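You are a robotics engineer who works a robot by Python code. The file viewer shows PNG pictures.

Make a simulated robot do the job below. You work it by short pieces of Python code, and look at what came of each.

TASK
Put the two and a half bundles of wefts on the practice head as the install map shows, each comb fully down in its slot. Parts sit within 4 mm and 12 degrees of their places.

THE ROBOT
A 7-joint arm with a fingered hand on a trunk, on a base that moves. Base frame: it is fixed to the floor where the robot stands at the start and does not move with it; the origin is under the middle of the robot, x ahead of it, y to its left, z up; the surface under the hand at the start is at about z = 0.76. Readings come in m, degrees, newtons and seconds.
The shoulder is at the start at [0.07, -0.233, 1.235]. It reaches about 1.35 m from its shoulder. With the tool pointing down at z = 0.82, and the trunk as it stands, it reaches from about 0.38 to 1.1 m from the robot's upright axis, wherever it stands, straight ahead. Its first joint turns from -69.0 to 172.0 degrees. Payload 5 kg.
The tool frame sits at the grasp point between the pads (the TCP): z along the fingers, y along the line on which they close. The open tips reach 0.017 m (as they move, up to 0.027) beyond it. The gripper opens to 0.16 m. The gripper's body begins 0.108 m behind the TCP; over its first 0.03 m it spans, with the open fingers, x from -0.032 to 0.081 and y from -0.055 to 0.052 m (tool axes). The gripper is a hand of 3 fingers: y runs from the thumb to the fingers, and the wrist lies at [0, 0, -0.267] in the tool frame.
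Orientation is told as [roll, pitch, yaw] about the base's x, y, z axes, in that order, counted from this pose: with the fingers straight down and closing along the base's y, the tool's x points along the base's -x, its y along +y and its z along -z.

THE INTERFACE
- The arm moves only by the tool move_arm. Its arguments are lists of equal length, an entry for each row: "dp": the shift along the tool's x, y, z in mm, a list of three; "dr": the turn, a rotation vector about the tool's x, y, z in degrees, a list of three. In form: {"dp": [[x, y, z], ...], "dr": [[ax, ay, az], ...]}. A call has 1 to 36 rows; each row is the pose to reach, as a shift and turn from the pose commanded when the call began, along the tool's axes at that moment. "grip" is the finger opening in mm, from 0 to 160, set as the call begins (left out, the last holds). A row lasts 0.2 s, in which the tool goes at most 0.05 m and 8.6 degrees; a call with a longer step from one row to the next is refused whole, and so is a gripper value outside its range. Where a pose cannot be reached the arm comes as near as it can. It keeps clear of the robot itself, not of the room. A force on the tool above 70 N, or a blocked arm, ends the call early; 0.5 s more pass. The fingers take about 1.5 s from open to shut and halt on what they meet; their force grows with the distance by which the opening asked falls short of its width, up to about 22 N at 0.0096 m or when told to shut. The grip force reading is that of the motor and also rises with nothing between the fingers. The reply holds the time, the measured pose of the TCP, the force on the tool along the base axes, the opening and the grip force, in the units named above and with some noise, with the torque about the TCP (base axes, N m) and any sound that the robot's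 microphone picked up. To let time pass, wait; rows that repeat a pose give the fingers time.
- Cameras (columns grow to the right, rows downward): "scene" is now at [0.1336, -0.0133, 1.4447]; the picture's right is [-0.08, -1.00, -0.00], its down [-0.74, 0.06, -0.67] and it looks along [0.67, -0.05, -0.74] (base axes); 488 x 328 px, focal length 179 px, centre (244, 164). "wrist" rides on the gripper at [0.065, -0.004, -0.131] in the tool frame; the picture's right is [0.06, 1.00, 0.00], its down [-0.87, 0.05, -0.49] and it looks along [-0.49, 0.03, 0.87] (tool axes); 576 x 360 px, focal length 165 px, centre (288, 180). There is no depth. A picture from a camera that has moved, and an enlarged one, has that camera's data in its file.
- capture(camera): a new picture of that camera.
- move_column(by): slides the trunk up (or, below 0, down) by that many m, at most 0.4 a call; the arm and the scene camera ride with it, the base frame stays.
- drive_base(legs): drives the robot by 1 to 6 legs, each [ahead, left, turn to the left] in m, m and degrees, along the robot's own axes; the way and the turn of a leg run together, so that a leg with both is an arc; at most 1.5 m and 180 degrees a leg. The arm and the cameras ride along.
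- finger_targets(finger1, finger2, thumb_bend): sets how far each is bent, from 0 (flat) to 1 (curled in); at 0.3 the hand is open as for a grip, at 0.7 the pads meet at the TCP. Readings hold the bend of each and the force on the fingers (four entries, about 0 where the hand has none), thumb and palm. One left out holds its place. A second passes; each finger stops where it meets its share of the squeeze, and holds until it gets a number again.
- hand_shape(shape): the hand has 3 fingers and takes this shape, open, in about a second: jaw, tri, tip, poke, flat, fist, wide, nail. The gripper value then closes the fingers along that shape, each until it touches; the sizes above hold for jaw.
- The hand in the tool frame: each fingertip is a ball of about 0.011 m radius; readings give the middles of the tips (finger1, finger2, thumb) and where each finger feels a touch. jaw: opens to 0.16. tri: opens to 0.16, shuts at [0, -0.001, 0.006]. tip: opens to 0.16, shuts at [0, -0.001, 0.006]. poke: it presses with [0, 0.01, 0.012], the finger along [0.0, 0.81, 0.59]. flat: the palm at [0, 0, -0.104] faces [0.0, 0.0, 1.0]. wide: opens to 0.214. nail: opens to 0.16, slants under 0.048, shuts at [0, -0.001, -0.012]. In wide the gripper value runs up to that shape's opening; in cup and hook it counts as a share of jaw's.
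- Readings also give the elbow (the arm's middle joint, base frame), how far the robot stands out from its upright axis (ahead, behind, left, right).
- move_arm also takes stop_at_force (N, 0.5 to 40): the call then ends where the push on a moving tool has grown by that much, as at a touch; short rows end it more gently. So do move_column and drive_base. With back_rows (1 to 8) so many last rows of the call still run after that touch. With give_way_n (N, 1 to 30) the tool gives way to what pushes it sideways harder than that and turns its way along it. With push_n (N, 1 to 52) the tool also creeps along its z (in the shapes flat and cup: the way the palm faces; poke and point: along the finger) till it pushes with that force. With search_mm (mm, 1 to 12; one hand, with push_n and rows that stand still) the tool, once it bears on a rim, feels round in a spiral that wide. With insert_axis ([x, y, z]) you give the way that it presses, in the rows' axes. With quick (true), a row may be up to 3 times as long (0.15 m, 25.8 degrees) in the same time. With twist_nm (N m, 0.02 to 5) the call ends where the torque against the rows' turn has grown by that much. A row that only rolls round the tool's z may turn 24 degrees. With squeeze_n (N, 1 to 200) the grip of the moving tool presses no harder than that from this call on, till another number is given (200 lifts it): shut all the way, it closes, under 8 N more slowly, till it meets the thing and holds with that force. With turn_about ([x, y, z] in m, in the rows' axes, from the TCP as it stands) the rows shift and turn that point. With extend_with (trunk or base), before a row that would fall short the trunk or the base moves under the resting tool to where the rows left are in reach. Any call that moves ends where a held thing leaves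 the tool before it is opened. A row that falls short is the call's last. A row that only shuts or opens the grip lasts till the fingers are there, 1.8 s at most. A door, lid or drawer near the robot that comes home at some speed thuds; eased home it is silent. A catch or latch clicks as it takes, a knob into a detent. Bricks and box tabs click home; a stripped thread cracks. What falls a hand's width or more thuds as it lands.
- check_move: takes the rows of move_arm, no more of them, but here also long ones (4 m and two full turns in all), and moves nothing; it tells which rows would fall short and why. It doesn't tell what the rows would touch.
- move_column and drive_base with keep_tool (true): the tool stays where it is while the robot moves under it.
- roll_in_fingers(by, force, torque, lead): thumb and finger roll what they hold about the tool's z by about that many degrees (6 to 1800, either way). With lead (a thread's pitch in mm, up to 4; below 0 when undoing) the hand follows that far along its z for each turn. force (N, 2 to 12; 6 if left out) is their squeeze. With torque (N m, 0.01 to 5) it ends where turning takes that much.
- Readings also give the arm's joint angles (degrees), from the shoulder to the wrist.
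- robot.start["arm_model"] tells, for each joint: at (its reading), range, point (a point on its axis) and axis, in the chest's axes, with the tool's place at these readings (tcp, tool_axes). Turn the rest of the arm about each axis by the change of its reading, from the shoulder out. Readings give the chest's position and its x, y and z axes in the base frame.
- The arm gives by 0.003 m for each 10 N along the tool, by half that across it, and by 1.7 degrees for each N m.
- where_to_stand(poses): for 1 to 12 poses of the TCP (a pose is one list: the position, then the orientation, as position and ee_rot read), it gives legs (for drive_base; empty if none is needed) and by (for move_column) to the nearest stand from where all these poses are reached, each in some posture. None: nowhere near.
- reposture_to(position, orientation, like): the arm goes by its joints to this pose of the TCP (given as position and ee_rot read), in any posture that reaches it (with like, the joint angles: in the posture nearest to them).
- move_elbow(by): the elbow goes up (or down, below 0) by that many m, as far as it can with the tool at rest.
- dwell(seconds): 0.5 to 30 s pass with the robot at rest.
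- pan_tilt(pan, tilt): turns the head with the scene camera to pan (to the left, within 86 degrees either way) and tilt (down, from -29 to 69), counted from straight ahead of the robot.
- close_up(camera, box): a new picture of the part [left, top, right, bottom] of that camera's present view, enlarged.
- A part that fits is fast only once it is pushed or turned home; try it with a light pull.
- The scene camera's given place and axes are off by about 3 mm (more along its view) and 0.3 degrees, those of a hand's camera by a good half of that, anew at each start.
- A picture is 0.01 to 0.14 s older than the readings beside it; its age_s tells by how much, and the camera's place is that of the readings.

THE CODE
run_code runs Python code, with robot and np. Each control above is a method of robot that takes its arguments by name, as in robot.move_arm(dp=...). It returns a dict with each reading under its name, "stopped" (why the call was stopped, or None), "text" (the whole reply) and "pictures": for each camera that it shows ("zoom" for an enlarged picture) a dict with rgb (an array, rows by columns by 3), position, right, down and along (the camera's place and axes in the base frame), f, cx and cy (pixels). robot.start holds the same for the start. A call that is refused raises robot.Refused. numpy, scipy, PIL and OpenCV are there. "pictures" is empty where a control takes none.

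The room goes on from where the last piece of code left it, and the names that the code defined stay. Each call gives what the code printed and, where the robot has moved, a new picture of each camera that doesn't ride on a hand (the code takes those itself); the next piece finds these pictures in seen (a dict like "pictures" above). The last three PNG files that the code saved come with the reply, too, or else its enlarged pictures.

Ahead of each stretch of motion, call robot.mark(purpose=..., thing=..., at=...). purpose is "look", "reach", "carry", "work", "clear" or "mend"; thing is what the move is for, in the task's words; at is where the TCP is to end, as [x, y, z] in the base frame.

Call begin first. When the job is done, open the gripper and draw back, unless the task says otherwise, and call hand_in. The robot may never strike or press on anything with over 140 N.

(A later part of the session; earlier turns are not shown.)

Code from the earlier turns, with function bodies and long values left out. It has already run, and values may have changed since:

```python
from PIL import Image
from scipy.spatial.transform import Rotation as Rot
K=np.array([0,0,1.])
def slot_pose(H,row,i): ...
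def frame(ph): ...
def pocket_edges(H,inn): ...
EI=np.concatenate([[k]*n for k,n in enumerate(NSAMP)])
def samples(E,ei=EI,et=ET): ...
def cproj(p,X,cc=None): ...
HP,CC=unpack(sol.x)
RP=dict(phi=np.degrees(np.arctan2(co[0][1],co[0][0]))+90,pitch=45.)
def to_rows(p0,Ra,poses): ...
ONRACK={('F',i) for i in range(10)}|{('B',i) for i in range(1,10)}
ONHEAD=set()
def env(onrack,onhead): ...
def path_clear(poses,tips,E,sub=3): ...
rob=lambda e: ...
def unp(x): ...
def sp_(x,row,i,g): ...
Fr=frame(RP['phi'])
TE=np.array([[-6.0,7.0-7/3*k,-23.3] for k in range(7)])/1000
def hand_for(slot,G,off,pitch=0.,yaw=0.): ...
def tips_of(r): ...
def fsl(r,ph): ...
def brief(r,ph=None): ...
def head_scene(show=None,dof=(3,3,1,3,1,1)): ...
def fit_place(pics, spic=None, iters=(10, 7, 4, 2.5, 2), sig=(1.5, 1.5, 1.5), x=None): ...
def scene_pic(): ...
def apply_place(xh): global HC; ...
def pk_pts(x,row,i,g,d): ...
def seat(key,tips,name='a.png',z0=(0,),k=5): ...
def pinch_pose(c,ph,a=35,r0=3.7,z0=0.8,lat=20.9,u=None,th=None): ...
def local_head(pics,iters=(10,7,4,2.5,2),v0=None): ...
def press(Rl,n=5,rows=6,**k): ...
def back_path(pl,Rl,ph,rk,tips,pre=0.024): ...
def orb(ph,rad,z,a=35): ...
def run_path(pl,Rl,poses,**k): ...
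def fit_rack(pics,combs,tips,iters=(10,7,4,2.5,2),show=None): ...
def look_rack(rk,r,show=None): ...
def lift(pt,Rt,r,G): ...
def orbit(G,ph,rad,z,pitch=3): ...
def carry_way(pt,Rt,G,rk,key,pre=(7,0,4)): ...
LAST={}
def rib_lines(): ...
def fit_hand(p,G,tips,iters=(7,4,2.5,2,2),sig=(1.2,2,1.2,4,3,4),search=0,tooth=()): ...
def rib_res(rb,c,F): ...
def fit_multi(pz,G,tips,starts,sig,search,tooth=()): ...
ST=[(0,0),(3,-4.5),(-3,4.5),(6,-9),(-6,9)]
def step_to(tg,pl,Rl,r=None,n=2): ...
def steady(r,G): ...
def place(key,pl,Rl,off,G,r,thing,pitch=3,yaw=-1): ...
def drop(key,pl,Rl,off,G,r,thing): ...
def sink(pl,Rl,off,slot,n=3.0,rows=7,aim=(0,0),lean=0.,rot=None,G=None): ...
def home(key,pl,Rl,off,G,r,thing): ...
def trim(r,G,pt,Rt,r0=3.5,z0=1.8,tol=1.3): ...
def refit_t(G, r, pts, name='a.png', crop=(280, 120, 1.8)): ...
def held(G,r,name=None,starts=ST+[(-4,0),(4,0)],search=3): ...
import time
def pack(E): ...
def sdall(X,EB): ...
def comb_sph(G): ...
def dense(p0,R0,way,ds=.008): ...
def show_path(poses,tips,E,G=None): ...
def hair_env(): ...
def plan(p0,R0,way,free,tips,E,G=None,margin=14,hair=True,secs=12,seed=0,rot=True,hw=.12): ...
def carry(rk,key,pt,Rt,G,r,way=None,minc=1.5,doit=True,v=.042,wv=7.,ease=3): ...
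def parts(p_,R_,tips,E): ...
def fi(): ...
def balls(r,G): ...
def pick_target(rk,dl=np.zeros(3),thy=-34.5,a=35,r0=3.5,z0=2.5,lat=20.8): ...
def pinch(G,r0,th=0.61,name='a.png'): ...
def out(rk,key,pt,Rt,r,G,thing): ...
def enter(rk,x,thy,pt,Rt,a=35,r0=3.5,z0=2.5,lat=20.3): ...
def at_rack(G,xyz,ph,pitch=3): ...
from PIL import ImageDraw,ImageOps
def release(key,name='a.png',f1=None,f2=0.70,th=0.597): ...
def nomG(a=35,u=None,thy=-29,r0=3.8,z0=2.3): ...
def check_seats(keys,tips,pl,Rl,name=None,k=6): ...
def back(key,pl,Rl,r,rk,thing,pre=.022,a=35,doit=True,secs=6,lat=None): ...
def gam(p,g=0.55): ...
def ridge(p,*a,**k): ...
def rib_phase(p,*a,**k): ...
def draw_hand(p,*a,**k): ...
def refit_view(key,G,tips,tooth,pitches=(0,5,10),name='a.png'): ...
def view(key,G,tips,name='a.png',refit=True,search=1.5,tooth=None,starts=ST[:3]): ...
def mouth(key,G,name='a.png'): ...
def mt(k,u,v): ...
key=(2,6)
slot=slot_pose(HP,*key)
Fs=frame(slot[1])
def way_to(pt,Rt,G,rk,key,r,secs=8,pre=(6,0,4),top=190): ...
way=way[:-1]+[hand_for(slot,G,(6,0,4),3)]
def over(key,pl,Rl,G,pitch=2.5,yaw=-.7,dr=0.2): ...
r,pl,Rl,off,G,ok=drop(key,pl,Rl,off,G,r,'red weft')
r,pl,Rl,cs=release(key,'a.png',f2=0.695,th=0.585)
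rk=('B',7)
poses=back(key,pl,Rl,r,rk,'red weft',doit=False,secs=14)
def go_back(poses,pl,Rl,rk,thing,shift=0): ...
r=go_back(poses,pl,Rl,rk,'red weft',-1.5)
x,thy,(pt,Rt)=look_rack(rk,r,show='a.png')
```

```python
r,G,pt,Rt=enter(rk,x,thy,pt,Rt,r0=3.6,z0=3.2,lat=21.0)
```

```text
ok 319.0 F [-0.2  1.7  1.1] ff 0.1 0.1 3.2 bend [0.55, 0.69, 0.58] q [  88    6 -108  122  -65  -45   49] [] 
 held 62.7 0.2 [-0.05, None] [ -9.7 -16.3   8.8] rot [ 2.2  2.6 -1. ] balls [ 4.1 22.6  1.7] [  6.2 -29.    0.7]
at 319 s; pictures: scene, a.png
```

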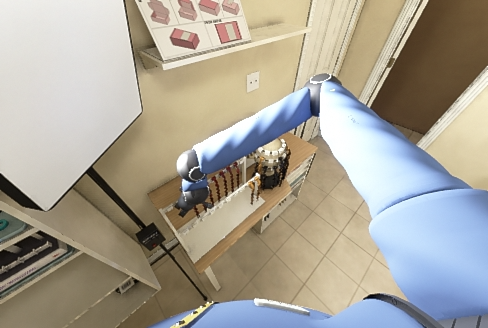

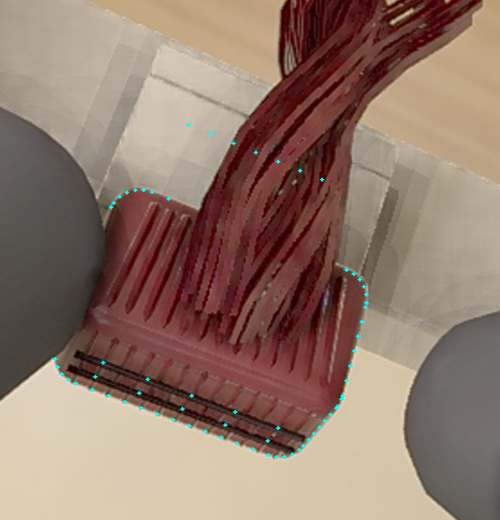

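```python
def take(key,th,thing,secs=20):
    global r,G,pt,Rt,slot,Fs,way
    r,G,pt,Rt=pinch(G,r,th);slot=slot_pose(HP,*key);Fs=frame(slot[1])
    b=np.array(balls(r,G));assert (np.abs(b[:,0]-1)<5.2).all() and (np.abs(b[:,2]-1)<4.5).all() and r['finger forces'][1]>6
    r,G,pt,Rt=out(rk,key,pt,Rt,r,G,thing)
    way=way_to(pt,Rt,G,rk,key,r,secs=secs)
    poses=carry(rk,key,pt,Rt,G,r,way=way,doit=False);show_path(poses,tips_of(r),env(ONRACK,ONHEAD),G)
key=(2,4);take(key,0.602,'red weft')
```

```text
ok 320.1 F [0.8 1.1 1.7] ff 0.0 6.6 12.2 bend [0.55, 0.74, 0.6] q [  89    6 -108  122  -65  -45   50] [] 
 held 47.0 0.18 [0.02, None] [ -9.4 -17.5   9. ] rot [-1.8  0.9  0.2] balls [ 3.  21.1  1.9] [  5.3 -20.9   3.7]
ok 321.5 F [ 0.6  0.2 -0.7] ff 0.0 8.3 8.4 bend [0.55, 0.74, 0.6] q [  91    6 -106  125  -68  -43   53] [] 
 held 46.0 0.34 [-0.08, -0.09] [-10.2 -17.5   9.4] rot [-10.7   2.6   9.1] balls [ 7.2 20.6  5.4] [  3.4 -21.9   1.1]
[[0.0153, 0.0408, 0.0064], [-0.0148, 0.0026, 0.0011], [0.0003, -0.0372, 0.0066]]
 plan 328 1247 -> 1081
 carry 19 ((11.1, 'f2', 'spine2.3'), 18) every row is in reach
   [ -89. -319.   99.] rad 503 (21.1, 'comb', 'rpB7')
   [ -78. -309.  116.] rad 493 (29.1, 'comb', 'spineB6')
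   [ -70. -284.  141.] rad 468 (49.4, 'comb', 'spineB6')
   [ -63. -254.  169.] rad 438 (79.0, 'comb', 'spineB5')
   [ -55. -224.  197.] rad 408 (108.1, 'comb', 'spineB5')
   [ -41. -192.  209.] rad 377 (124.2, 'comb', 'spineB4')
   [ -20. -156.  202.] rad 344 (127.8, 'comb', 'spineB3')
   [   1. -121.  195.] rad 313 (135.7, 'comb', 'spineB2')
   [ 18. -85. 185.] rad 283 (140.6, 'comb', 'spineB2')
   [ 27. -48. 169.] rad 251 (129.1, 'f1', 'spineF1')
   [ 37. -11. 154.] rad 221 (113.6, 'f1', 'spineF1')
   [ 46.  26. 138.] rad 195 (100.1, 'comb', 'spine2.1')
   [ 55.  63. 123.] rad 172 (76.7, 'thumb', 'pocket3.2')
   [ 64. 100. 107.] rad 156 (51.7, 'comb', 'spine2.3')
   [ 72. 137.  92.] rad 147 (34.2, 'comb', 'spine2.3')
   [ 69. 177.  87.] rad 137 (26.4, 'comb', 'spine2.3')
   [ 58. 206.  83.] rad 128 (27.2, 'f2', 'spine2.3')
   [ 39. 211.  79.] rad 110 (9.5, 'comb', 'pocket2.4')
   [ 31. 212.  77.] rad 102 (3.8, 'comb', 'pocket2.4')
at 324 s; pictures: scene, a.png
```

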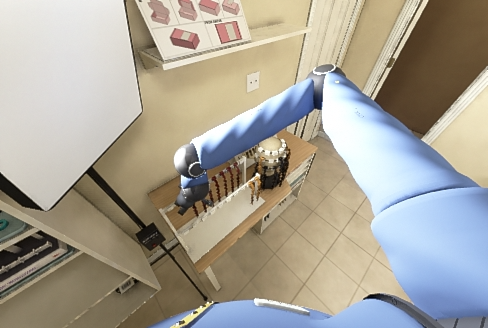

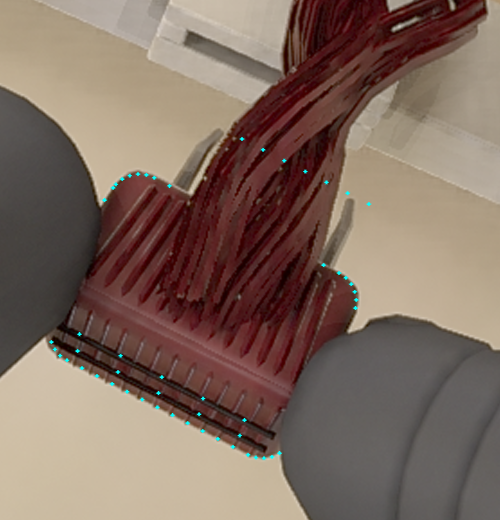

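```python
r2=robot.dwell(seconds=0.5);brief(r2,RP['phi']);print(r2['fingertips']);r=r2
G=(G[0],Rt.T@Fr@Rot.from_rotvec([-4,2,2],degrees=True).as_matrix())
G,pt,Rt=held(G,r,'a.png',search=5)
```

```text
ok 324.3 F [ 0.2  0.4 -0.1] ff 0.0 8.4 8.3 bend [0.55, 0.74, 0.6] q [  91    6 -106  125  -68  -43   53] [] 
[[0.0153, 0.0408, 0.0064], [-0.0148, 0.0026, 0.0011], [0.0003, -0.0372, 0.0066]]
 held 42.5 0.2 [-0.66, None] [ -9.8 -17.4   8.7] rot [-6.5  2.2  1.2] balls [ 3.6 21.8  3.3] [  5.6 -21.1   2.3]
at 324 s; pictures: scene, a.png
```

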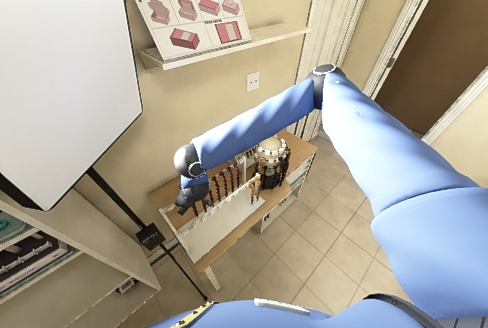

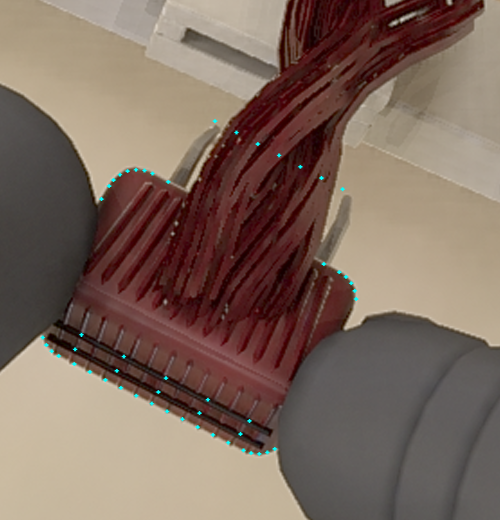

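```python
G=refit_t(G,r,[(0,216,127),(6,349,197)],name='b.png')
way=way_to(pt,Rt,G,rk,key,r,secs=20)
r=carry(rk,key,pt,Rt,G,r,way=way,minc=6)
pl,Rl,off,G=view(key,G,tips_of(r))
```

```text
refit 42.0 0.2 [0.62, None] [ -9.9 -17.5   8.9] [-7.7  3.3  3.3] [array([ 4.6, 21.5,  4. ]), array([  5.1, -21.4,   2.1])]
 plan 343 1239 -> 1064
 carry 19 ((14.0, 'f2', 'spine2.3'), 18) every row is in reach
ok 328.5 F [-0.8  0.1  0.3] ff 0.0 8.4 8.4 bend [0.55, 0.74, 0.6] q [  90   60 -108  110  -36  -11  -33] [] 
 tip [3.87 1.18 3.53] rot [-0.5  3.9  0.8] | slip [-0.4  0.1  0.1] [-0.6  0.8  0.8] sc 44 rb [0.2, 0.26] | v [-0.6 -0.9  0.9] (306, 0.36)
at 330 s; pictures: scene, b.png, a.png
```

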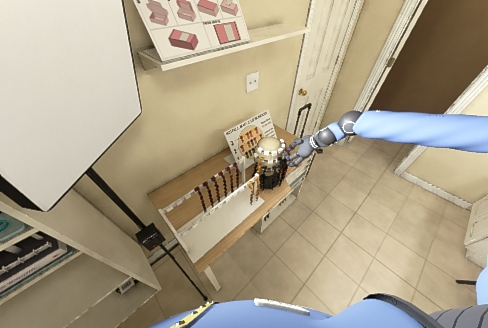

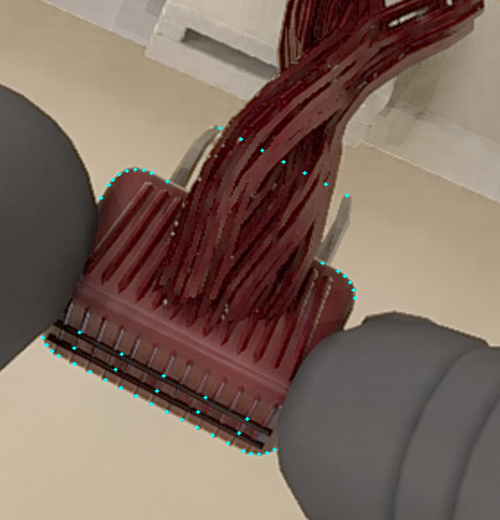

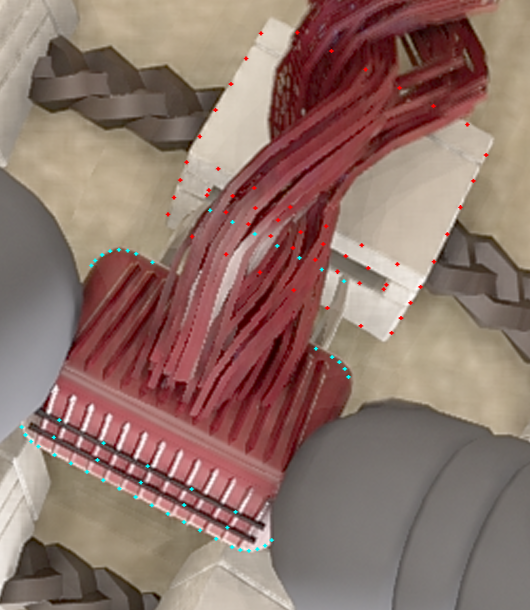

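```python
def mouth(key,G,name='a.png'):
    slot=slot_pose(HP,*key);pz=LAST['pz'];pl_,Rl_,v_,n_,pt_,Rt_=LAST['a'];Fs=frame(slot[1])
    xx,_=samples(pocket_edges(HP,HP['in%d'%key[0]]));X=xx[:EI.tolist().index(11)]@Fs.T+slot[0]
    uv=cproj(pz,(X-pl_)@Rl_@Rt_.T+pt_);T=cproj(pz,pt_+(G[0]+TE@G[1].T)@Rt_.T)
    u0,v0=(T[3]-[68,52]).astype(int)
    im=Image.fromarray(pz.get('raw',pz)['rgb'][v0:v0+100,u0:u0+136]).resize((1088,800),Image.BICUBIC);dd=ImageDraw.Draw(im)
    for P_,col in ((uv,'red'),(T,'cyan')):
        for u,v in P_: u=(u+.5-u0)*8;v=(v+.5-v0)*8;dd.ellipse([u-3,v-3,u+3,v+3],fill=col)
    im.save(name);LAST['o']=(u0,v0)
def over(key,pl,Rl,G,pitch=2.5,yaw=-.7,dr=0.2):
    slot=slot_pose(HP,*key);r=step_to(hand_for(slot,G,(dr,0,2.0),pitch,yaw),pl,Rl);brief(r,slot[1])
    pl,Rl,off,G=view(key,G,tips_of(r),name=None);mouth(key,G);return r,pl,Rl,off,G
r,pl,Rl,off,G=over(key,pl,Rl,G)
```

```text
ok 332.2 F [-0.2  0.2  0.4] ff 0.0 8.4 8.4 bend [0.55, 0.74, 0.6] q [  90   59 -108  110  -38  -13  -30] [] 
 tip [-1.25  0.11  2.7 ] rot [-0.1  2.8 -0.8] | slip [ 0.1 -0.1  0. ] [ 0.2  0.4 -0. ] sc 46 rb [0.29, 0.32] | v [-0.4 -0.   0.7] (287, 0.36)
at 332 s; pictures: scene, a.png
```

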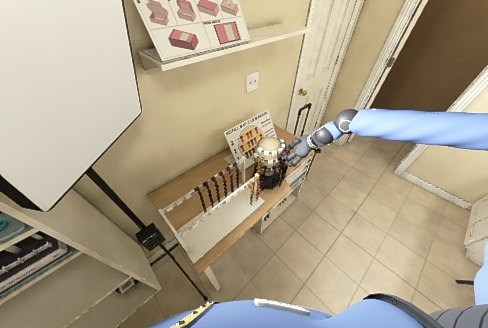

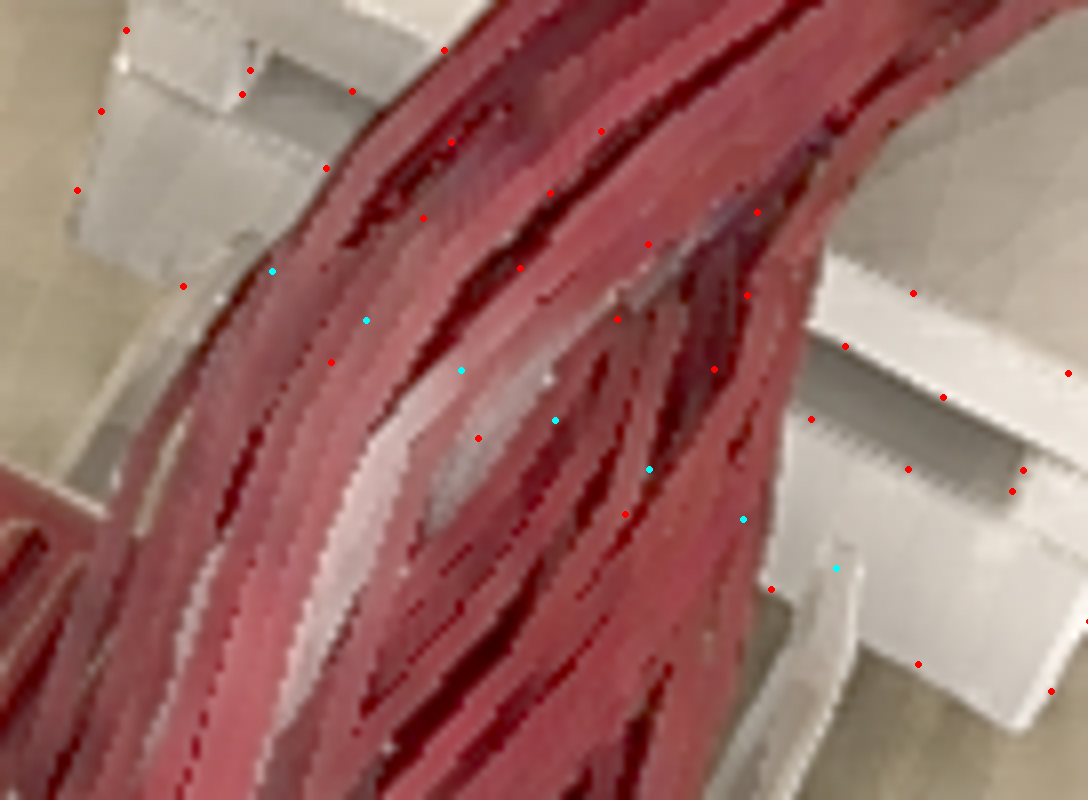

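```python
pl,Rl,off,G=view(key,G,tips_of(r),tooth=[mt(0,262,247),mt(6,833,543)])
r,pl,Rl,off,G,ok=drop(key,pl,Rl,off,G,r,'red weft');print(ok)
```

```text
tip [-0.69  0.42  2.67] rot [ 0.3  1.9 -1.1] | slip [0.2 0.1 0.1] [ 0.4 -0.9 -0.3] sc 44 rb [0.25, 0.24] | v [-0.4 -0.   0.7] (287, 0.36)
ok 334.1 F [ 0.  -0.  -0.3] ff 0.0 8.6 8.4 bend [0.55, 0.74, 0.6] q [  89   59 -108  110  -38  -13  -31] [] 
 tip [-0.46 -0.1  -5.31] rot [-0.5  2.7  0.1] | slip [-0.3 -0.1 -0.1] [-0.9  0.8  1.1] sc 45 rb [0.13, 0.15] | v [-1.  -1.3  0.2] (294, 0.4)
ok 336.9 F [1.4 0.1 1.4] ff 0.1 9.7 9.9 bend [0.55, 0.74, 0.6] q [  89   58 -109  110  -38  -14  -31] [] 
 tip [ -1.23  -0.63 -15.2 ] rot [-0.1  1.6  1. ] | slip [-0.2  0.3  0.2] [-0.5  0.2  0.9] sc 42 rb [0.1, 0.11] | v [ 0.1 -0.6  0.6] (258, 0.4)
 centre [ 5.45 -0.49  8.62]
False
at 337 s; pictures: scene, a.png
```

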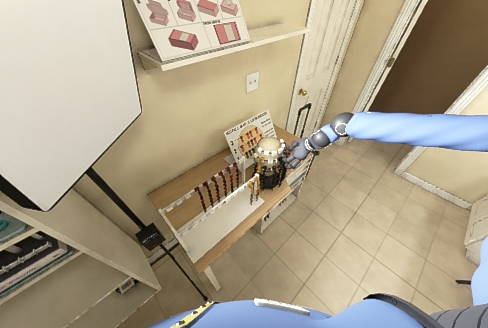

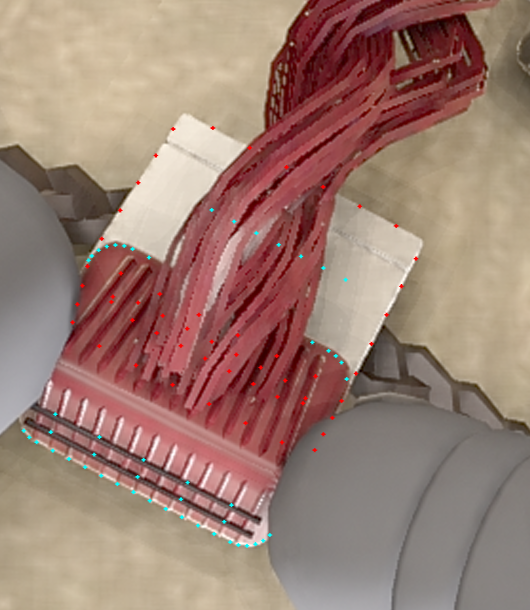

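```python
print(fsl({'wrist_force':r['wrist_force']},slot[1]))
E=env(ONRACK,ONHEAD)
for t_ in ((-37.2,40.8,2.6),(-40,40.8,9),(-40,40.8,12)): print(t_,parts(pl,Rl,t_,E))
```

```text
[3.2 0.4 3.5]
(-37.2, 40.8, 2.6) {'thumb': (5.9, 'pocket2.4'), 'f1': (30.7, 'spine2.3'), 'f2': (1.7, 'spine2.3'), 'body': (93.5, 'pocket3.3'), 'cam': (150.5, 'pocket3.3')}
(-40, 40.8, 9) {'thumb': (7.2, 'spine2.5'), 'f1': (30.7, 'spine2.3'), 'f2': (0.4, 'spine2.3'), 'body': (93.5, 'pocket3.3'), 'cam': (150.5, 'pocket3.3')}
(-40, 40.8, 12) {'thumb': (7.2, 'spine2.5'), 'f1': (30.7, 'spine2.3'), 'f2': (-0.3, 'spine2.3'), 'body': (93.5, 'pocket3.3'), 'cam': (150.5, 'pocket3.3')}
at 337 s; pictures: none, as the robot has not moved
```

```python
r,pl,Rl,cs=release(key,'a.png',f2=0.72,th=0.55);print(r['fingertips'])
check_seats([(2,4),(2,3),(2,5),(2,6)],tips_of(r),pl,Rl,'b.png')
```

```text
ok 338.2 F [ 1.  -0.8  1.1] ff 0.0 0.1 0.0 bend [0.55, 0.72, 0.56] q [  89   58 -109  110  -38  -14  -31] [] 
 spine centre [6.22 0.32 7.86] rot [-0.8  1.6  0.8] v [-0.18 -0.69  0.26] (284, 0.35) 0.26
[[0.0153, 0.0408, 0.0064], [-0.0155, 0.0046, 0.003], [0.0002, -0.0436, 0.0059]]
(2, 4) [6.6 0.3 8.1] [-0.5 -1.1  0.7] 75 70
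(2, 3) [ 6.6 -0.8  8.1] [ 0.4 -0.5  0.3] 42 42
(2, 5) [6.5 1.1 9. ] [-2.7  0.4 -0.3] 21 20
(2, 6) [ 6.7 -0.8  8.7] [-0.2 -1.   0.6] 76 63
at 339 s; pictures: scene, a.png, b.png
```

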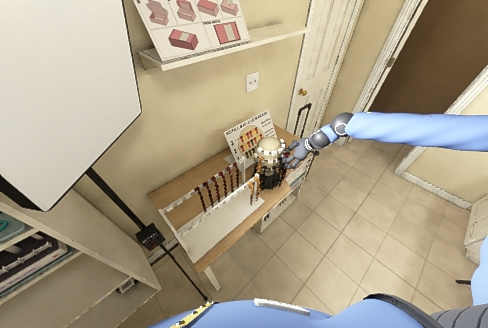

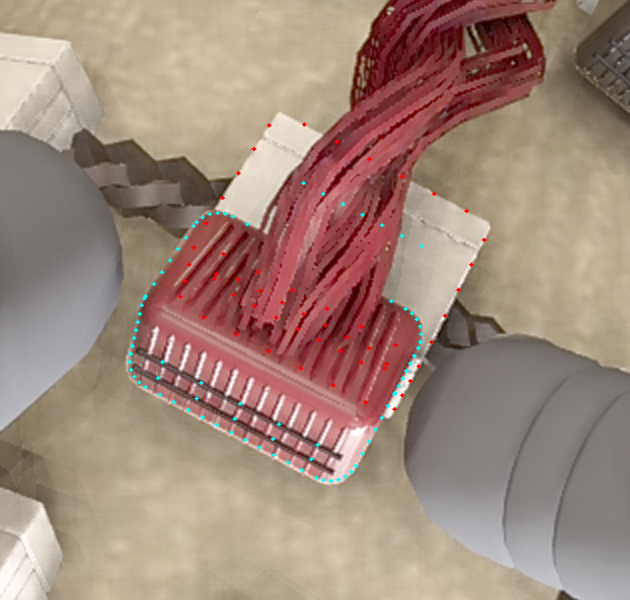

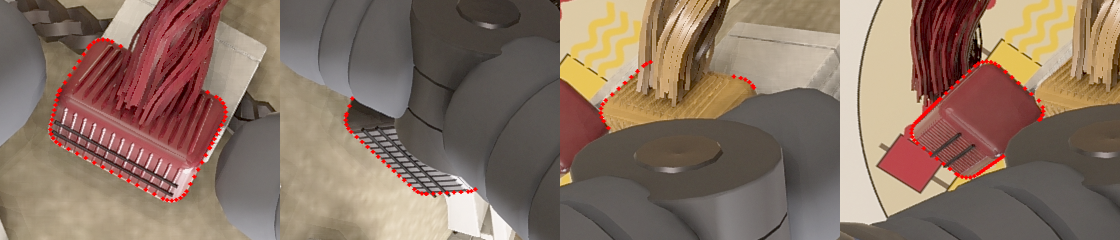

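```python
rk=('B',6)
poses=back(key,pl,Rl,r,rk,'red weft',doit=False,secs=12,lat=0.0);show_path(poses[:5]+poses[-4:],tips_of(r),env(ONRACK,ONHEAD))
assert path_clear(poses[2:],tips_of(r),env(ONRACK,ONHEAD))[0][0]>2
r=go_back(poses,pl,Rl,rk,'red weft',0)
r=robot.finger_targets(finger2=0.70,thumb_bend=0.597);brief(r,RP['phi']);print(r['fingertips'])
x,thy,(pt,Rt)=look_rack(rk,r,show='a.png')
```

```text
plan 200 1537 -> 1496
 back 17 ((5.1, 'thumb', 'spineB5'), 14) every row is in reach
   [ 29. 204.  53.] rad 98 (0.7, 'f2', 'spine2.4')
   [ 36. 206.  57.] rad 106 (2.1, 'f2', 'spine2.4')
   [ 53. 208.  70.] rad 123 (16.9, 'f2', 'spine2.4')
   [ 64. 181.  84.] rad 132 (29.7, 'thumb', 'spine2.4')
   [ 59. 140.  90.] rad 134 (30.0, 'thumb', 'spine2.3')
   [ -63. -232.  101.] rad 416 (38.2, 'thumb', 'spineB4')
   [ -75. -265.   99.] rad 450 (29.8, 'thumb', 'spineB5')
   [ -86. -278.   85.] rad 462 (11.9, 'thumb', 'spineB5')
   [ -91. -282.   79.] rad 467 (5.1, 'thumb', 'spineB5')
ok 342.4 F [ 0.4  0.4 -0.6] ff 0.0 0.0 0.1 bend [0.55, 0.72, 0.55] q [  91   12 -106  126  -64  -42   45] [] 
[[0.0153, 0.0408, 0.0064], [-0.0155, 0.006, 0.0024], [0.0003, -0.0422, 0.0045]]
ok 343.2 F [ 0.2 -0.  -0.2] ff 0.1 0.1 0.0 bend [0.55, 0.7, 0.59] q [  90   12 -106  126  -64  -42   45] [] 
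[[0.0153, 0.0408, 0.0064], [-0.0147, 0.0097, 0.0059], [0.0002, -0.0349, 0.0053]]
 rack [-0.64  0.93  1.24  0.61 -0.23 -0.2  -0.13] 369 0.38 thumb [-34.6   2.9]
at 343 s; pictures: scene, a.png
```

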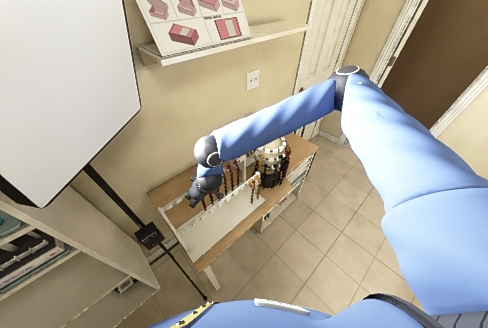

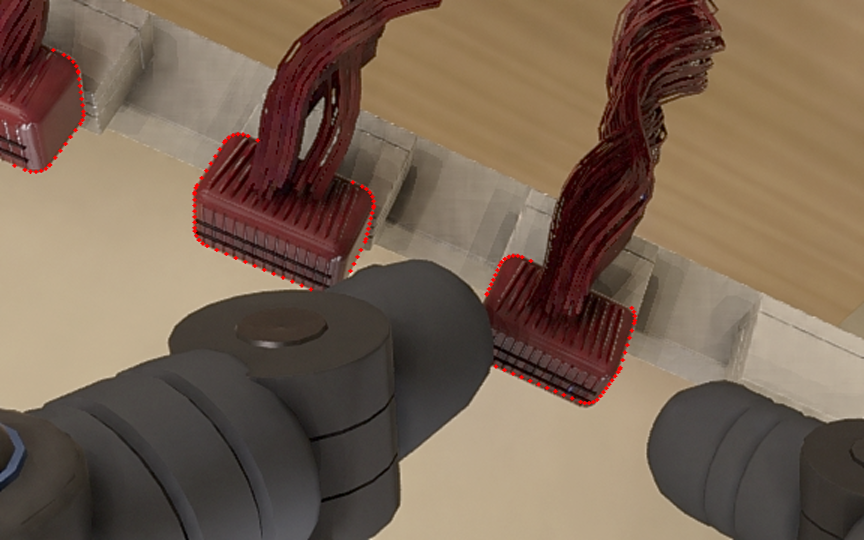

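```python
r,G,pt,Rt=enter(rk,x,thy,pt,Rt,r0=3.6,z0=2.8,lat=20.7)
```

```text
ok 344.9 F [1.8 1.2 3.9] ff 0.0 0.0 4.8 bend [0.55, 0.7, 0.59] q [  89   12 -107  123  -63  -43   43] [] 
 held 65.9 0.26 [0.12, 0.14] [ -8.9 -14.    9.8] rot [ 0.5  2.2 -1.1] balls [ 3.  22.7  3.5] [  4.9 -24.2   1.2]
at 345 s; pictures: scene, a.png
```

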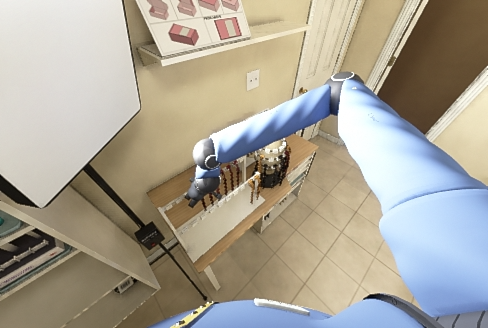

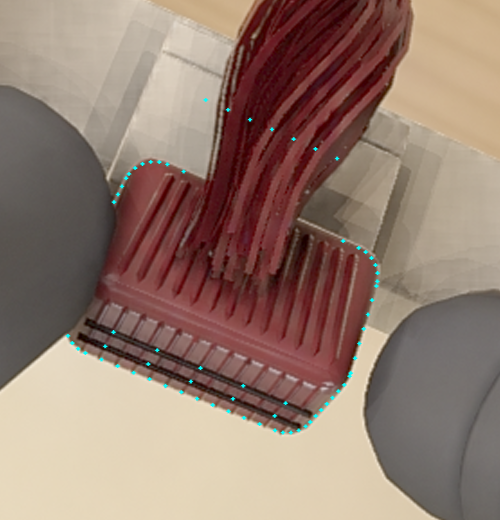

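```python
key=(2,2);take(key,0.612,'red weft')
```

```text
ok 346.3 F [0.1 0.8 1.8] ff 0.0 7.0 15.2 bend [0.55, 0.73, 0.6] q [  89   11 -107  123  -63  -44   43] [] 
 held 47.2 0.22 [0.1, 0.09] [ -8.9 -15.3   8.7] rot [-2.3  2.3  0.5] balls [ 3.4 19.9  2.4] [  4.5 -20.3   3. ]
ok 347.7 F [-0.8  0.6 -1.4] ff 0.0 7.6 7.6 bend [0.55, 0.73, 0.61] q [  91   12 -105  125  -65  -41   46] [] 
 held 42.9 0.26 [0.06, 0.05] [ -8.2 -15.    9.5] rot [-0.4  1.5  1.3] balls [ 3.4 20.   2.6] [  3.1 -18.8   5.7]
[[0.0153, 0.0408, 0.0064], [-0.0153, 0.0021, 0.0023], [0.0002, -0.0333, 0.0062]]
 plan 370 1147 -> 990
 carry 16 ((14.5, 'f2', 'pocket3.1'), 15) every row is in reach
   [ -93. -272.   98.] rad 457 (19.0, 'comb', 'rpB6')
   [ -84. -265.  116.] rad 450 (27.4, 'comb', 'spineB5')
   [ -71. -249.  143.] rad 433 (52.1, 'comb', 'spineB5')
   [ -65. -217.  169.] rad 401 (78.3, 'comb', 'spineB5')
   [ -59. -184.  194.] rad 368 (104.0, 'comb', 'spineB4')
   [ -43. -152.  206.] rad 337 (120.4, 'comb', 'spineB3')
   [ -15. -120.  203.] rad 308 (130.5, 'comb', 'spineB3')
   [ 13. -88. 200.] rad 283 (145.5, 'comb', 'spineB2')
   [ 38. -56. 196.] rad 262 (157.0, 'comb', 'spineF1')
   [ 41. -22. 175.] rad 233 (132.5, 'f1', 'spineF1')
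   [ 40.  11. 150.] rad 204 (106.7, 'f1', 'spineF1')
   [ 39.  44. 126.] rad 176 (82.1, 'comb', 'spine2.1')
   [ 38.  78. 102.] rad 150 (55.6, 'comb', 'pocket2.2')
   [ 31. 102.  84.] rad 128 (27.6, 'comb', 'pocket2.2')
   [ 13. 110.  79.] rad 109 (9.3, 'comb', 'pocket2.2')
   [  6. 113.  77.] rad 102 (3.8, 'comb', 'pocket2.2')
at 349 s; pictures: scene, a.png
```

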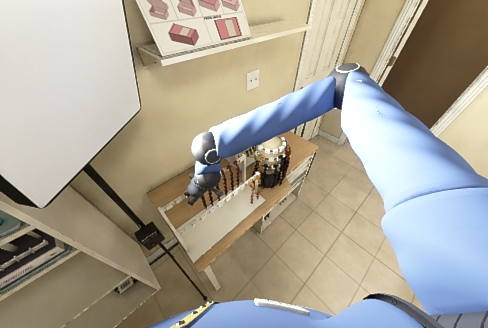

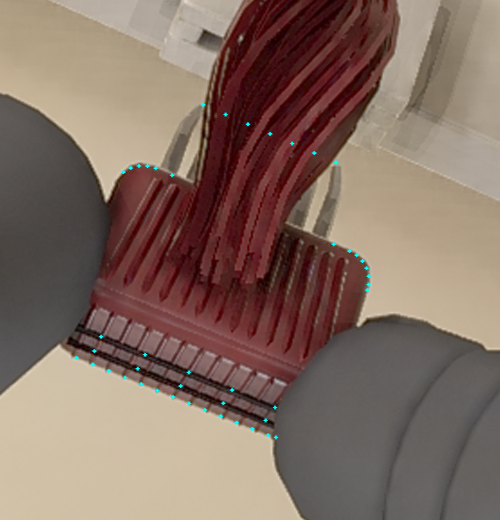

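```python
r2=robot.dwell(seconds=0.5);brief(r2,RP['phi']);print(r2['fingertips'],r2['touch'],r['touch']);r=r2
G,pt,Rt=held(G,r,'a.png',starts=ST[:3])
```

```text
ok 349.6 F [ 0.3 -0.1  0. ] ff 0.1 7.5 7.6 bend [0.55, 0.73, 0.61] q [  91   12 -105  125  -65  -41   46] [] 
[[0.0153, 0.0408, 0.0064], [-0.0153, 0.0021, 0.0023], [0.0002, -0.0333, 0.0062]] [None, [-0.0095, -0.0021, 0.0105], [-0.0033, -0.0261, 0.0057]] [None, [-0.0098, -0.0024, 0.0096], [-0.0028, -0.0256, 0.0058]]
 held 44.4 0.24 [0.05, 0.04] [ -8.3 -15.    9.5] rot [-0.5  1.4  1.4] balls [ 3.6 20.   2.6] [  3.1 -18.8   5.7]
at 350 s; pictures: scene, a.png
```

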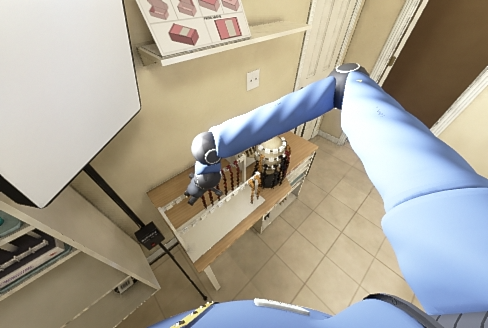

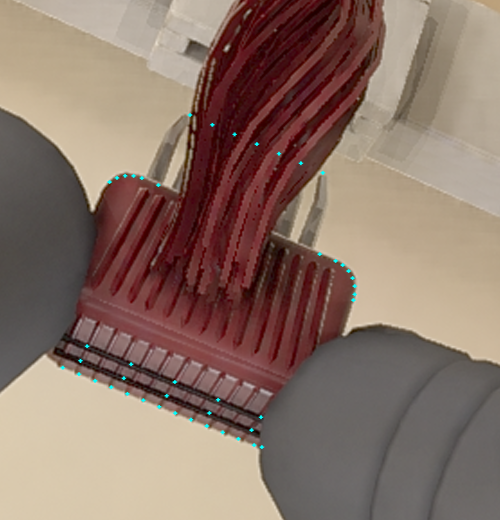

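```python
r=carry(rk,key,pt,Rt,G,r,way=way,minc=6,v=.04,ease=4)
pl,Rl,off,G=view(key,G,tips_of(r))
```

```text
carry 18 ((14.5, 'f2', 'pocket3.1'), 17) every row is in reach
ok 353.7 F [ 0.3  0.6 -0.2] ff 0.0 7.4 7.4 bend [0.55, 0.73, 0.61] q [  98   35 -117  120  -68  -42   67] [] 
 tip [ 6.31 -1.03  2.05] rot [ 0.3  2.9 -1.7] | slip [0.3 0.  0.1] [ 0.7 -0.3 -2.1] sc 45 rb [0.13, 0.18] | v [0.5 0.2 2.8] (308, 0.37)
at 355 s; pictures: scene, a.png
```

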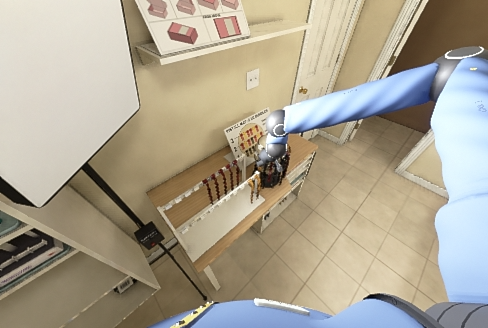

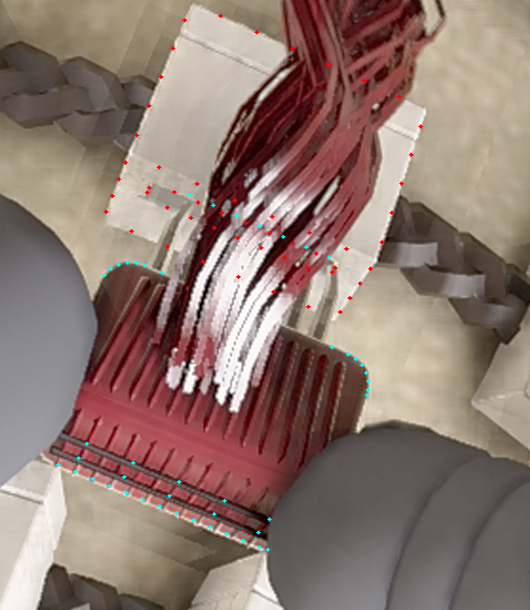

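```python
r,pl,Rl,off,G=over(key,pl,Rl,G)
```

```text
ok 356.4 F [0.1 0.1 0. ] ff 0.0 7.3 7.5 bend [0.55, 0.73, 0.61] q [  98   36 -116  120  -66  -41   64] [] 
 tip [-0.38  1.3   1.59] rot [ 0.4  2.4 -0.7] | slip [-0.  -0.1  0. ] [ 0.1 -0.1  0.2] sc 36 rb [0.19, None] | v [ 0.5 -0.5  1.9] (287, 0.38)
at 356 s; pictures: scene, a.png
```

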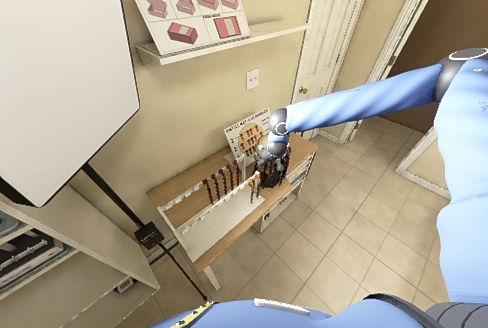

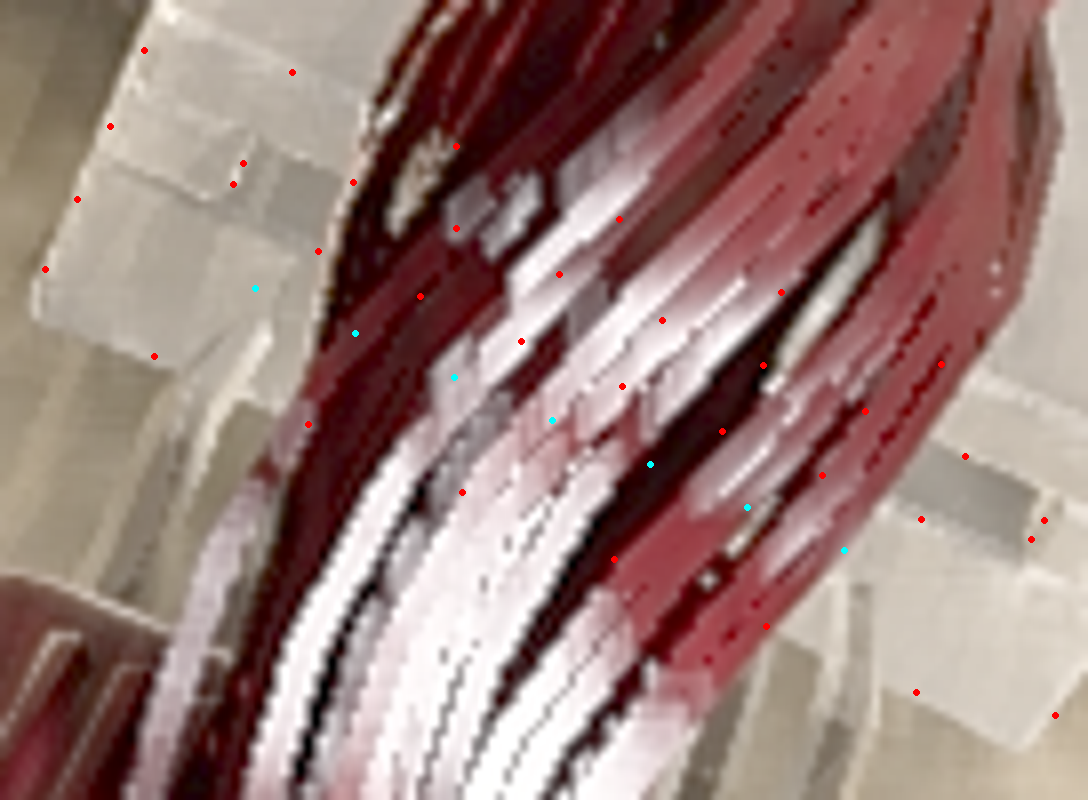

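```python
pl,Rl,off,G=view(key,G,tips_of(r),tooth=[mt(0,262,325),mt(6,848,582)])
r,pl,Rl,off,G,ok=drop(key,pl,Rl,off,G,r,'red weft');print(ok,fsl({'wrist_force':r['wrist_force']},slot[1]))
E=env(ONRACK,ONHEAD);print(parts(pl,Rl,(-36,40.8,10),E))
```

```text
tip [-1.03  0.85  1.9 ] rot [-0.4  4.1  0.2] | slip [ 0.  -0.   0.1] [-0.8  1.7  0.9] sc 35 rb [0.06, None] | v [ 0.5 -0.5  1.9] (287, 0.38)
ok 358.3 F [ 0.1 -0.  -0.1] ff 0.1 7.4 7.3 bend [0.55, 0.73, 0.61] q [  98   35 -116  119  -66  -42   64] [] 
 tip [ 0.22  0.01 -4.99] rot [ 0.4  2.4 -1. ] | slip [-0.1  0.1 -0.1] [ 0.9 -1.6 -1.3] sc 47 rb [0.11, 0.13] | v [ 0.4 -0.7  1.2] (313, 0.45)
ok 361.1 F [ 0.7 -0.2  1.8] ff 0.0 8.4 7.8 bend [0.55, 0.73, 0.61] q [  97   36 -116  119  -64  -41   61] [] 
 tip [  0.03   0.55 -15.88] rot [ 0.5  1.  -0.4] | slip [-0.5  0.   0. ] [ 0.6 -0.1 -0.3] sc 47 rb [0.06, 0.05] | v [1.  0.9 2.5] (314, 0.46)
 centre [6.44 0.29 8.01]
True [ 0.6 -0.5  3.5]
{'thumb': (4.6, 'pocket2.2'), 'f1': (29.5, 'spine2.1'), 'f2': (4.6, 'spine2.1'), 'body': (95.7, 'pocket3.2'), 'cam': (138.9, 'spineF0')}
at 361 s; pictures: scene, a.png
```

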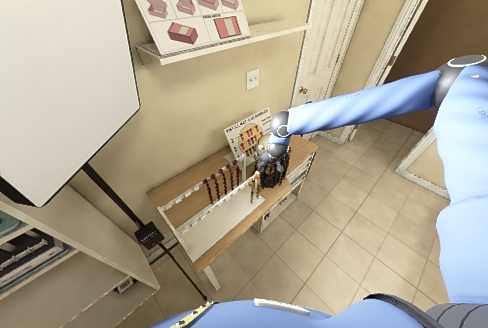

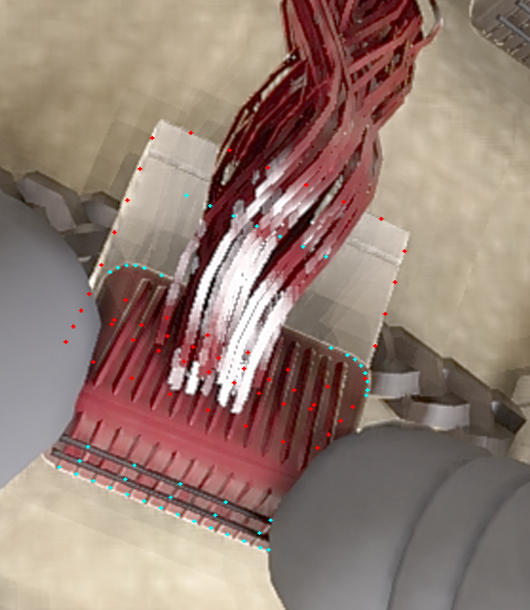

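```python
r,pl,Rl,cs=release(key,'a.png',f2=0.70,th=0.588);print(r['fingertips'])
for k_ in ((2,0),(3,0)):
  s_=slot_pose(HP,*k_)
  for a in (35,30,25,20):
    Gn=nomG(a);ps=[(pl+Fs[:,0]*.03+K*.02,Rl),pick_target(('B',5),a=a),at_rack(Gn,(-62,-60,115),160),orbit(Gn,s_[1]+3,.127,s_[0][2]+.012),hand_for(s_,Gn,(0,0,2),3),hand_for(s_,Gn,(0,0,-17),1)]
    print(k_,a,robot.check_move(**to_rows(pl,Rl,ps))['text'].split('fingertips')[0][:330].replace('\n',' '))
    print('    ',parts(*hand_for(s_,Gn,(0,0,-16.3),1),(-33,40,11),env(ONRACK,ONHEAD)))
```

```text
ok 362.3 F [ 0.5 -0.7  1.2] ff 0.0 0.0 0.1 bend [0.55, 0.7, 0.6] q [  97   36 -116  118  -64  -41   60] [] 
 spine centre [6.25 0.31 7.85] rot [-1.1  2.4 -0.3] v [0.4  0.02 1.88] (309, 0.48) 0.28
[[0.0153, 0.0408, 0.0064], [-0.0151, 0.0103, 0.0067], [-0.0002, -0.038, 0.0071]]
(2, 0) 35 every row is in reach 
     {'thumb': (5.2, 'spine2.1'), 'f1': (10.8, 'postB33'), 'f2': (5.1, 'pocket2.0'), 'body': (66.8, 'spineB1'), 'cam': (43.1, 'spineB1')}
(2, 0) 30 every row is in reach 
     {'thumb': (5.0, 'spine2.1'), 'f1': (11.4, 'postB33'), 'f2': (5.2, 'pocket2.0'), 'body': (76.8, 'spineB1'), 'cam': (55.2, 'spineB1')}
(2, 0) 25 every row is in reach 
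     {'thumb': (4.8, 'spine2.1'), 'f1': (11.4, 'postB33'), 'f2': (5.2, 'pocket2.0'), 'body': (86.7, 'spineB1'), 'cam': (66.8, 'spineB1')}
(2, 0) 20 every row is in reach 
     {'thumb': (4.5, 'spine2.1'), 'f1': (11.5, 'postB33'), 'f2': (5.2, 'pocket2.0'), 'body': (85.7, 'pocket3.0'), 'cam': (77.8, 'spineB1')}
(3, 0) 35 every row is in reach 
     {'thumb': (5.9, 'pocket3.0'), 'f1': (32.1, 'pocket2.0'), 'f2': (5.1, 'pocket3.0'), 'body': (102.7, 'spineB1'), 'cam': (91.3, 'spineB1')}
(3, 0) 30 every row is in reach 
     {'thumb': (5.9, 'pocket3.0'), 'f1': (33.2, 'postB33'), 'f2': (5.2, 'pocket3.0'), 'body': (113.2, 'spineB1'), 'cam': (103.3, 'spineB1')}
(3, 0) 25 every row is in reach 
     {'thumb': (5.8, 'pocket3.0'), 'f1': (34.4, 'postB33'), 'f2': (5.2, 'pocket3.0'), 'body': (122.0, 'pocket3.0'), 'cam': (114.8, 'spineB1')}
(3, 0) 20 every row is in reach 
     {'thumb': (5.7, 'pocket3.0'), 'f1': (36.0, 'postB33'), 'f2': (5.2, 'pocket3.0'), 'body': (121.8, 'pocket3.0'), 'cam': (125.9, 'spineB1')}
at 363 s; pictures: scene, a.png
```

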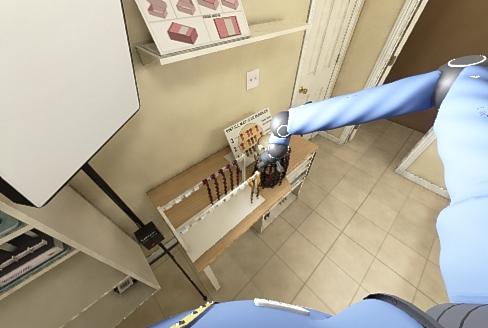

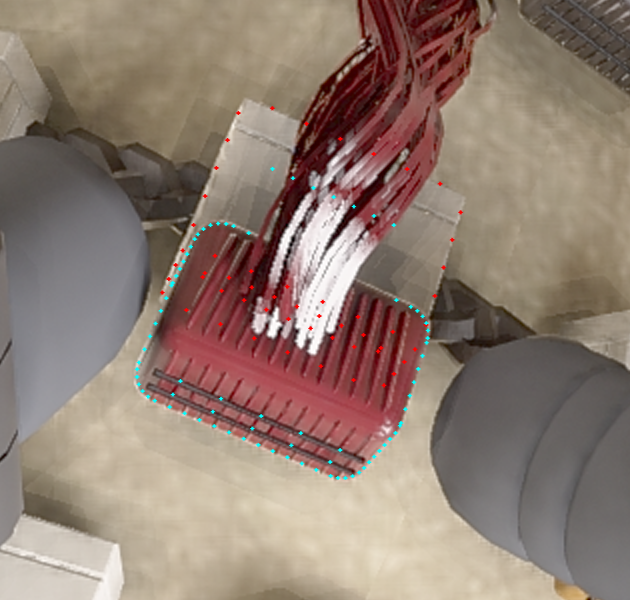

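```python
rk=('B',5);A=30
poses=back(key,pl,Rl,r,rk,'red weft',a=A,doit=False,secs=10,lat=0.0);show_path(poses[:4]+poses[-4:],tips_of(r),env(ONRACK,ONHEAD))
assert path_clear(poses[2:],tips_of(r),env(ONRACK,ONHEAD))[0][0]>2
r=go_back(poses,pl,Rl,rk,'red weft',0)
x,thy,(pt,Rt)=look_rack(rk,r,show='a.png')
```

```text
plan 269 1302 -> 1267
 back 13 ((7.0, 'thumb', 'spineB4'), 10) every row is in reach
   [ -1. 112.  56.] rad 98 (1.4, 'thumb', 'spine2.2')
   [  5. 107.  60.] rad 106 (2.2, 'thumb', 'spine2.2')
   [16. 93. 71.] rad 124 (15.9, 'thumb', 'spine2.2')
   [11. 60. 78.] rad 147 (32.0, 'f1', 'spineF0')
   [ -62. -188.  102.] rad 372 (42.1, 'thumb', 'spineB3')
   [ -76. -220.  100.] rad 405 (29.1, 'thumb', 'spineB4')
   [ -88. -232.   86.] rad 417 (12.0, 'thumb', 'spineB4')
   [ -92. -236.   80.] rad 421 (7.0, 'thumb', 'spineB4')
ok 365.7 F [-0.4 -0.3  0.7] ff 0.1 0.0 0.0 bend [0.55, 0.7, 0.6] q [  95   16 -109  124  -60  -33   40] [] 
[[0.0153, 0.0408, 0.0064], [-0.0144, 0.0106, 0.0074], [-0.0002, -0.038, 0.0071]]
 rack [ 0.12  1.12 -0.14  0.44 -0.26 -0.15  0.03] 357 0.43 thumb [-38.7   5.1]
at 366 s; pictures: scene, a.png
```

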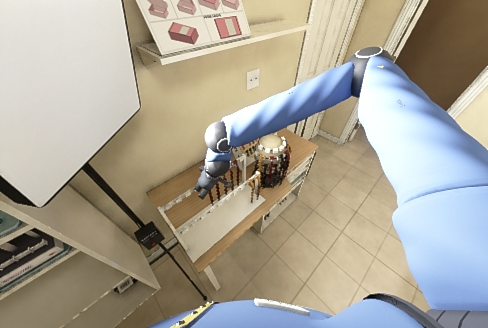

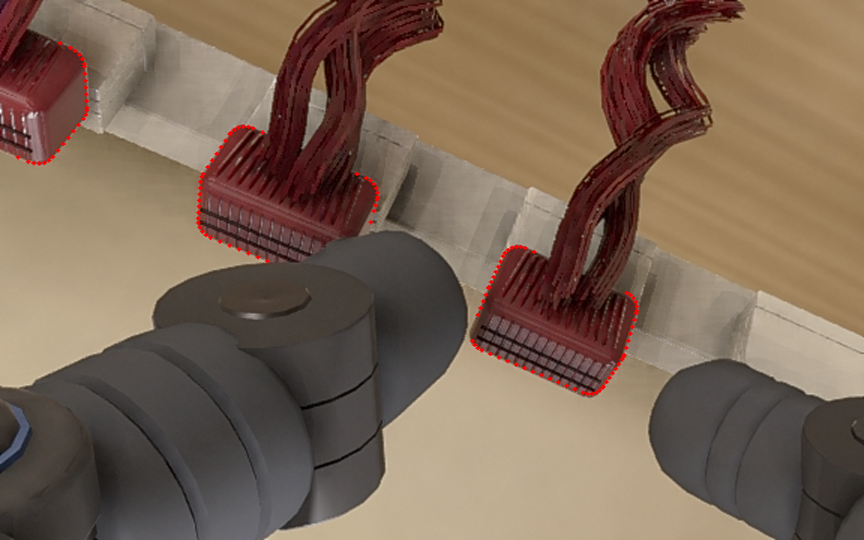

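```python
r=robot.finger_targets(thumb_bend=0.615);brief(r,RP['phi']);print(r['fingertips'])
x,thy,(pt,Rt)=look_rack(rk,r)
dz=r['fingertips'][2][2]*1000-4.8;print(dz)
r,G,pt,Rt=enter(rk,x,thy,pt,Rt,a=A,r0=3.6+dz*.5,z0=2.4+dz*.85,lat=20.7)
```

```text
ok 366.5 F [-0.4  0.   0.1] ff 0.0 0.0 0.0 bend [0.55, 0.7, 0.61] q [  95   16 -109  124  -59  -33   40] [] 
[[0.0153, 0.0408, 0.0064], [-0.0144, 0.0106, 0.0074], [0.0001, -0.0296, 0.005]]
 rack [-0.1   1.23 -0.08  0.5  -0.25 -0.15 -0.03] 351 0.38 thumb [-30.3   2.9]
0.20000000000000018
ok 368.2 F [-0.   2.4  2.6] ff 0.0 0.4 3.4 bend [0.55, 0.7, 0.61] q [  94   15 -110  122  -58  -34   38] [] 
 held 54.5 0.25 [0.14, 0.13] [ -9.1 -11.   10.7] rot [ 0.6  2.8 -0.1] balls [ 4.3 20.7  4.3] [  4.2 -22.    1.4]
at 368 s; pictures: scene, a.png
```

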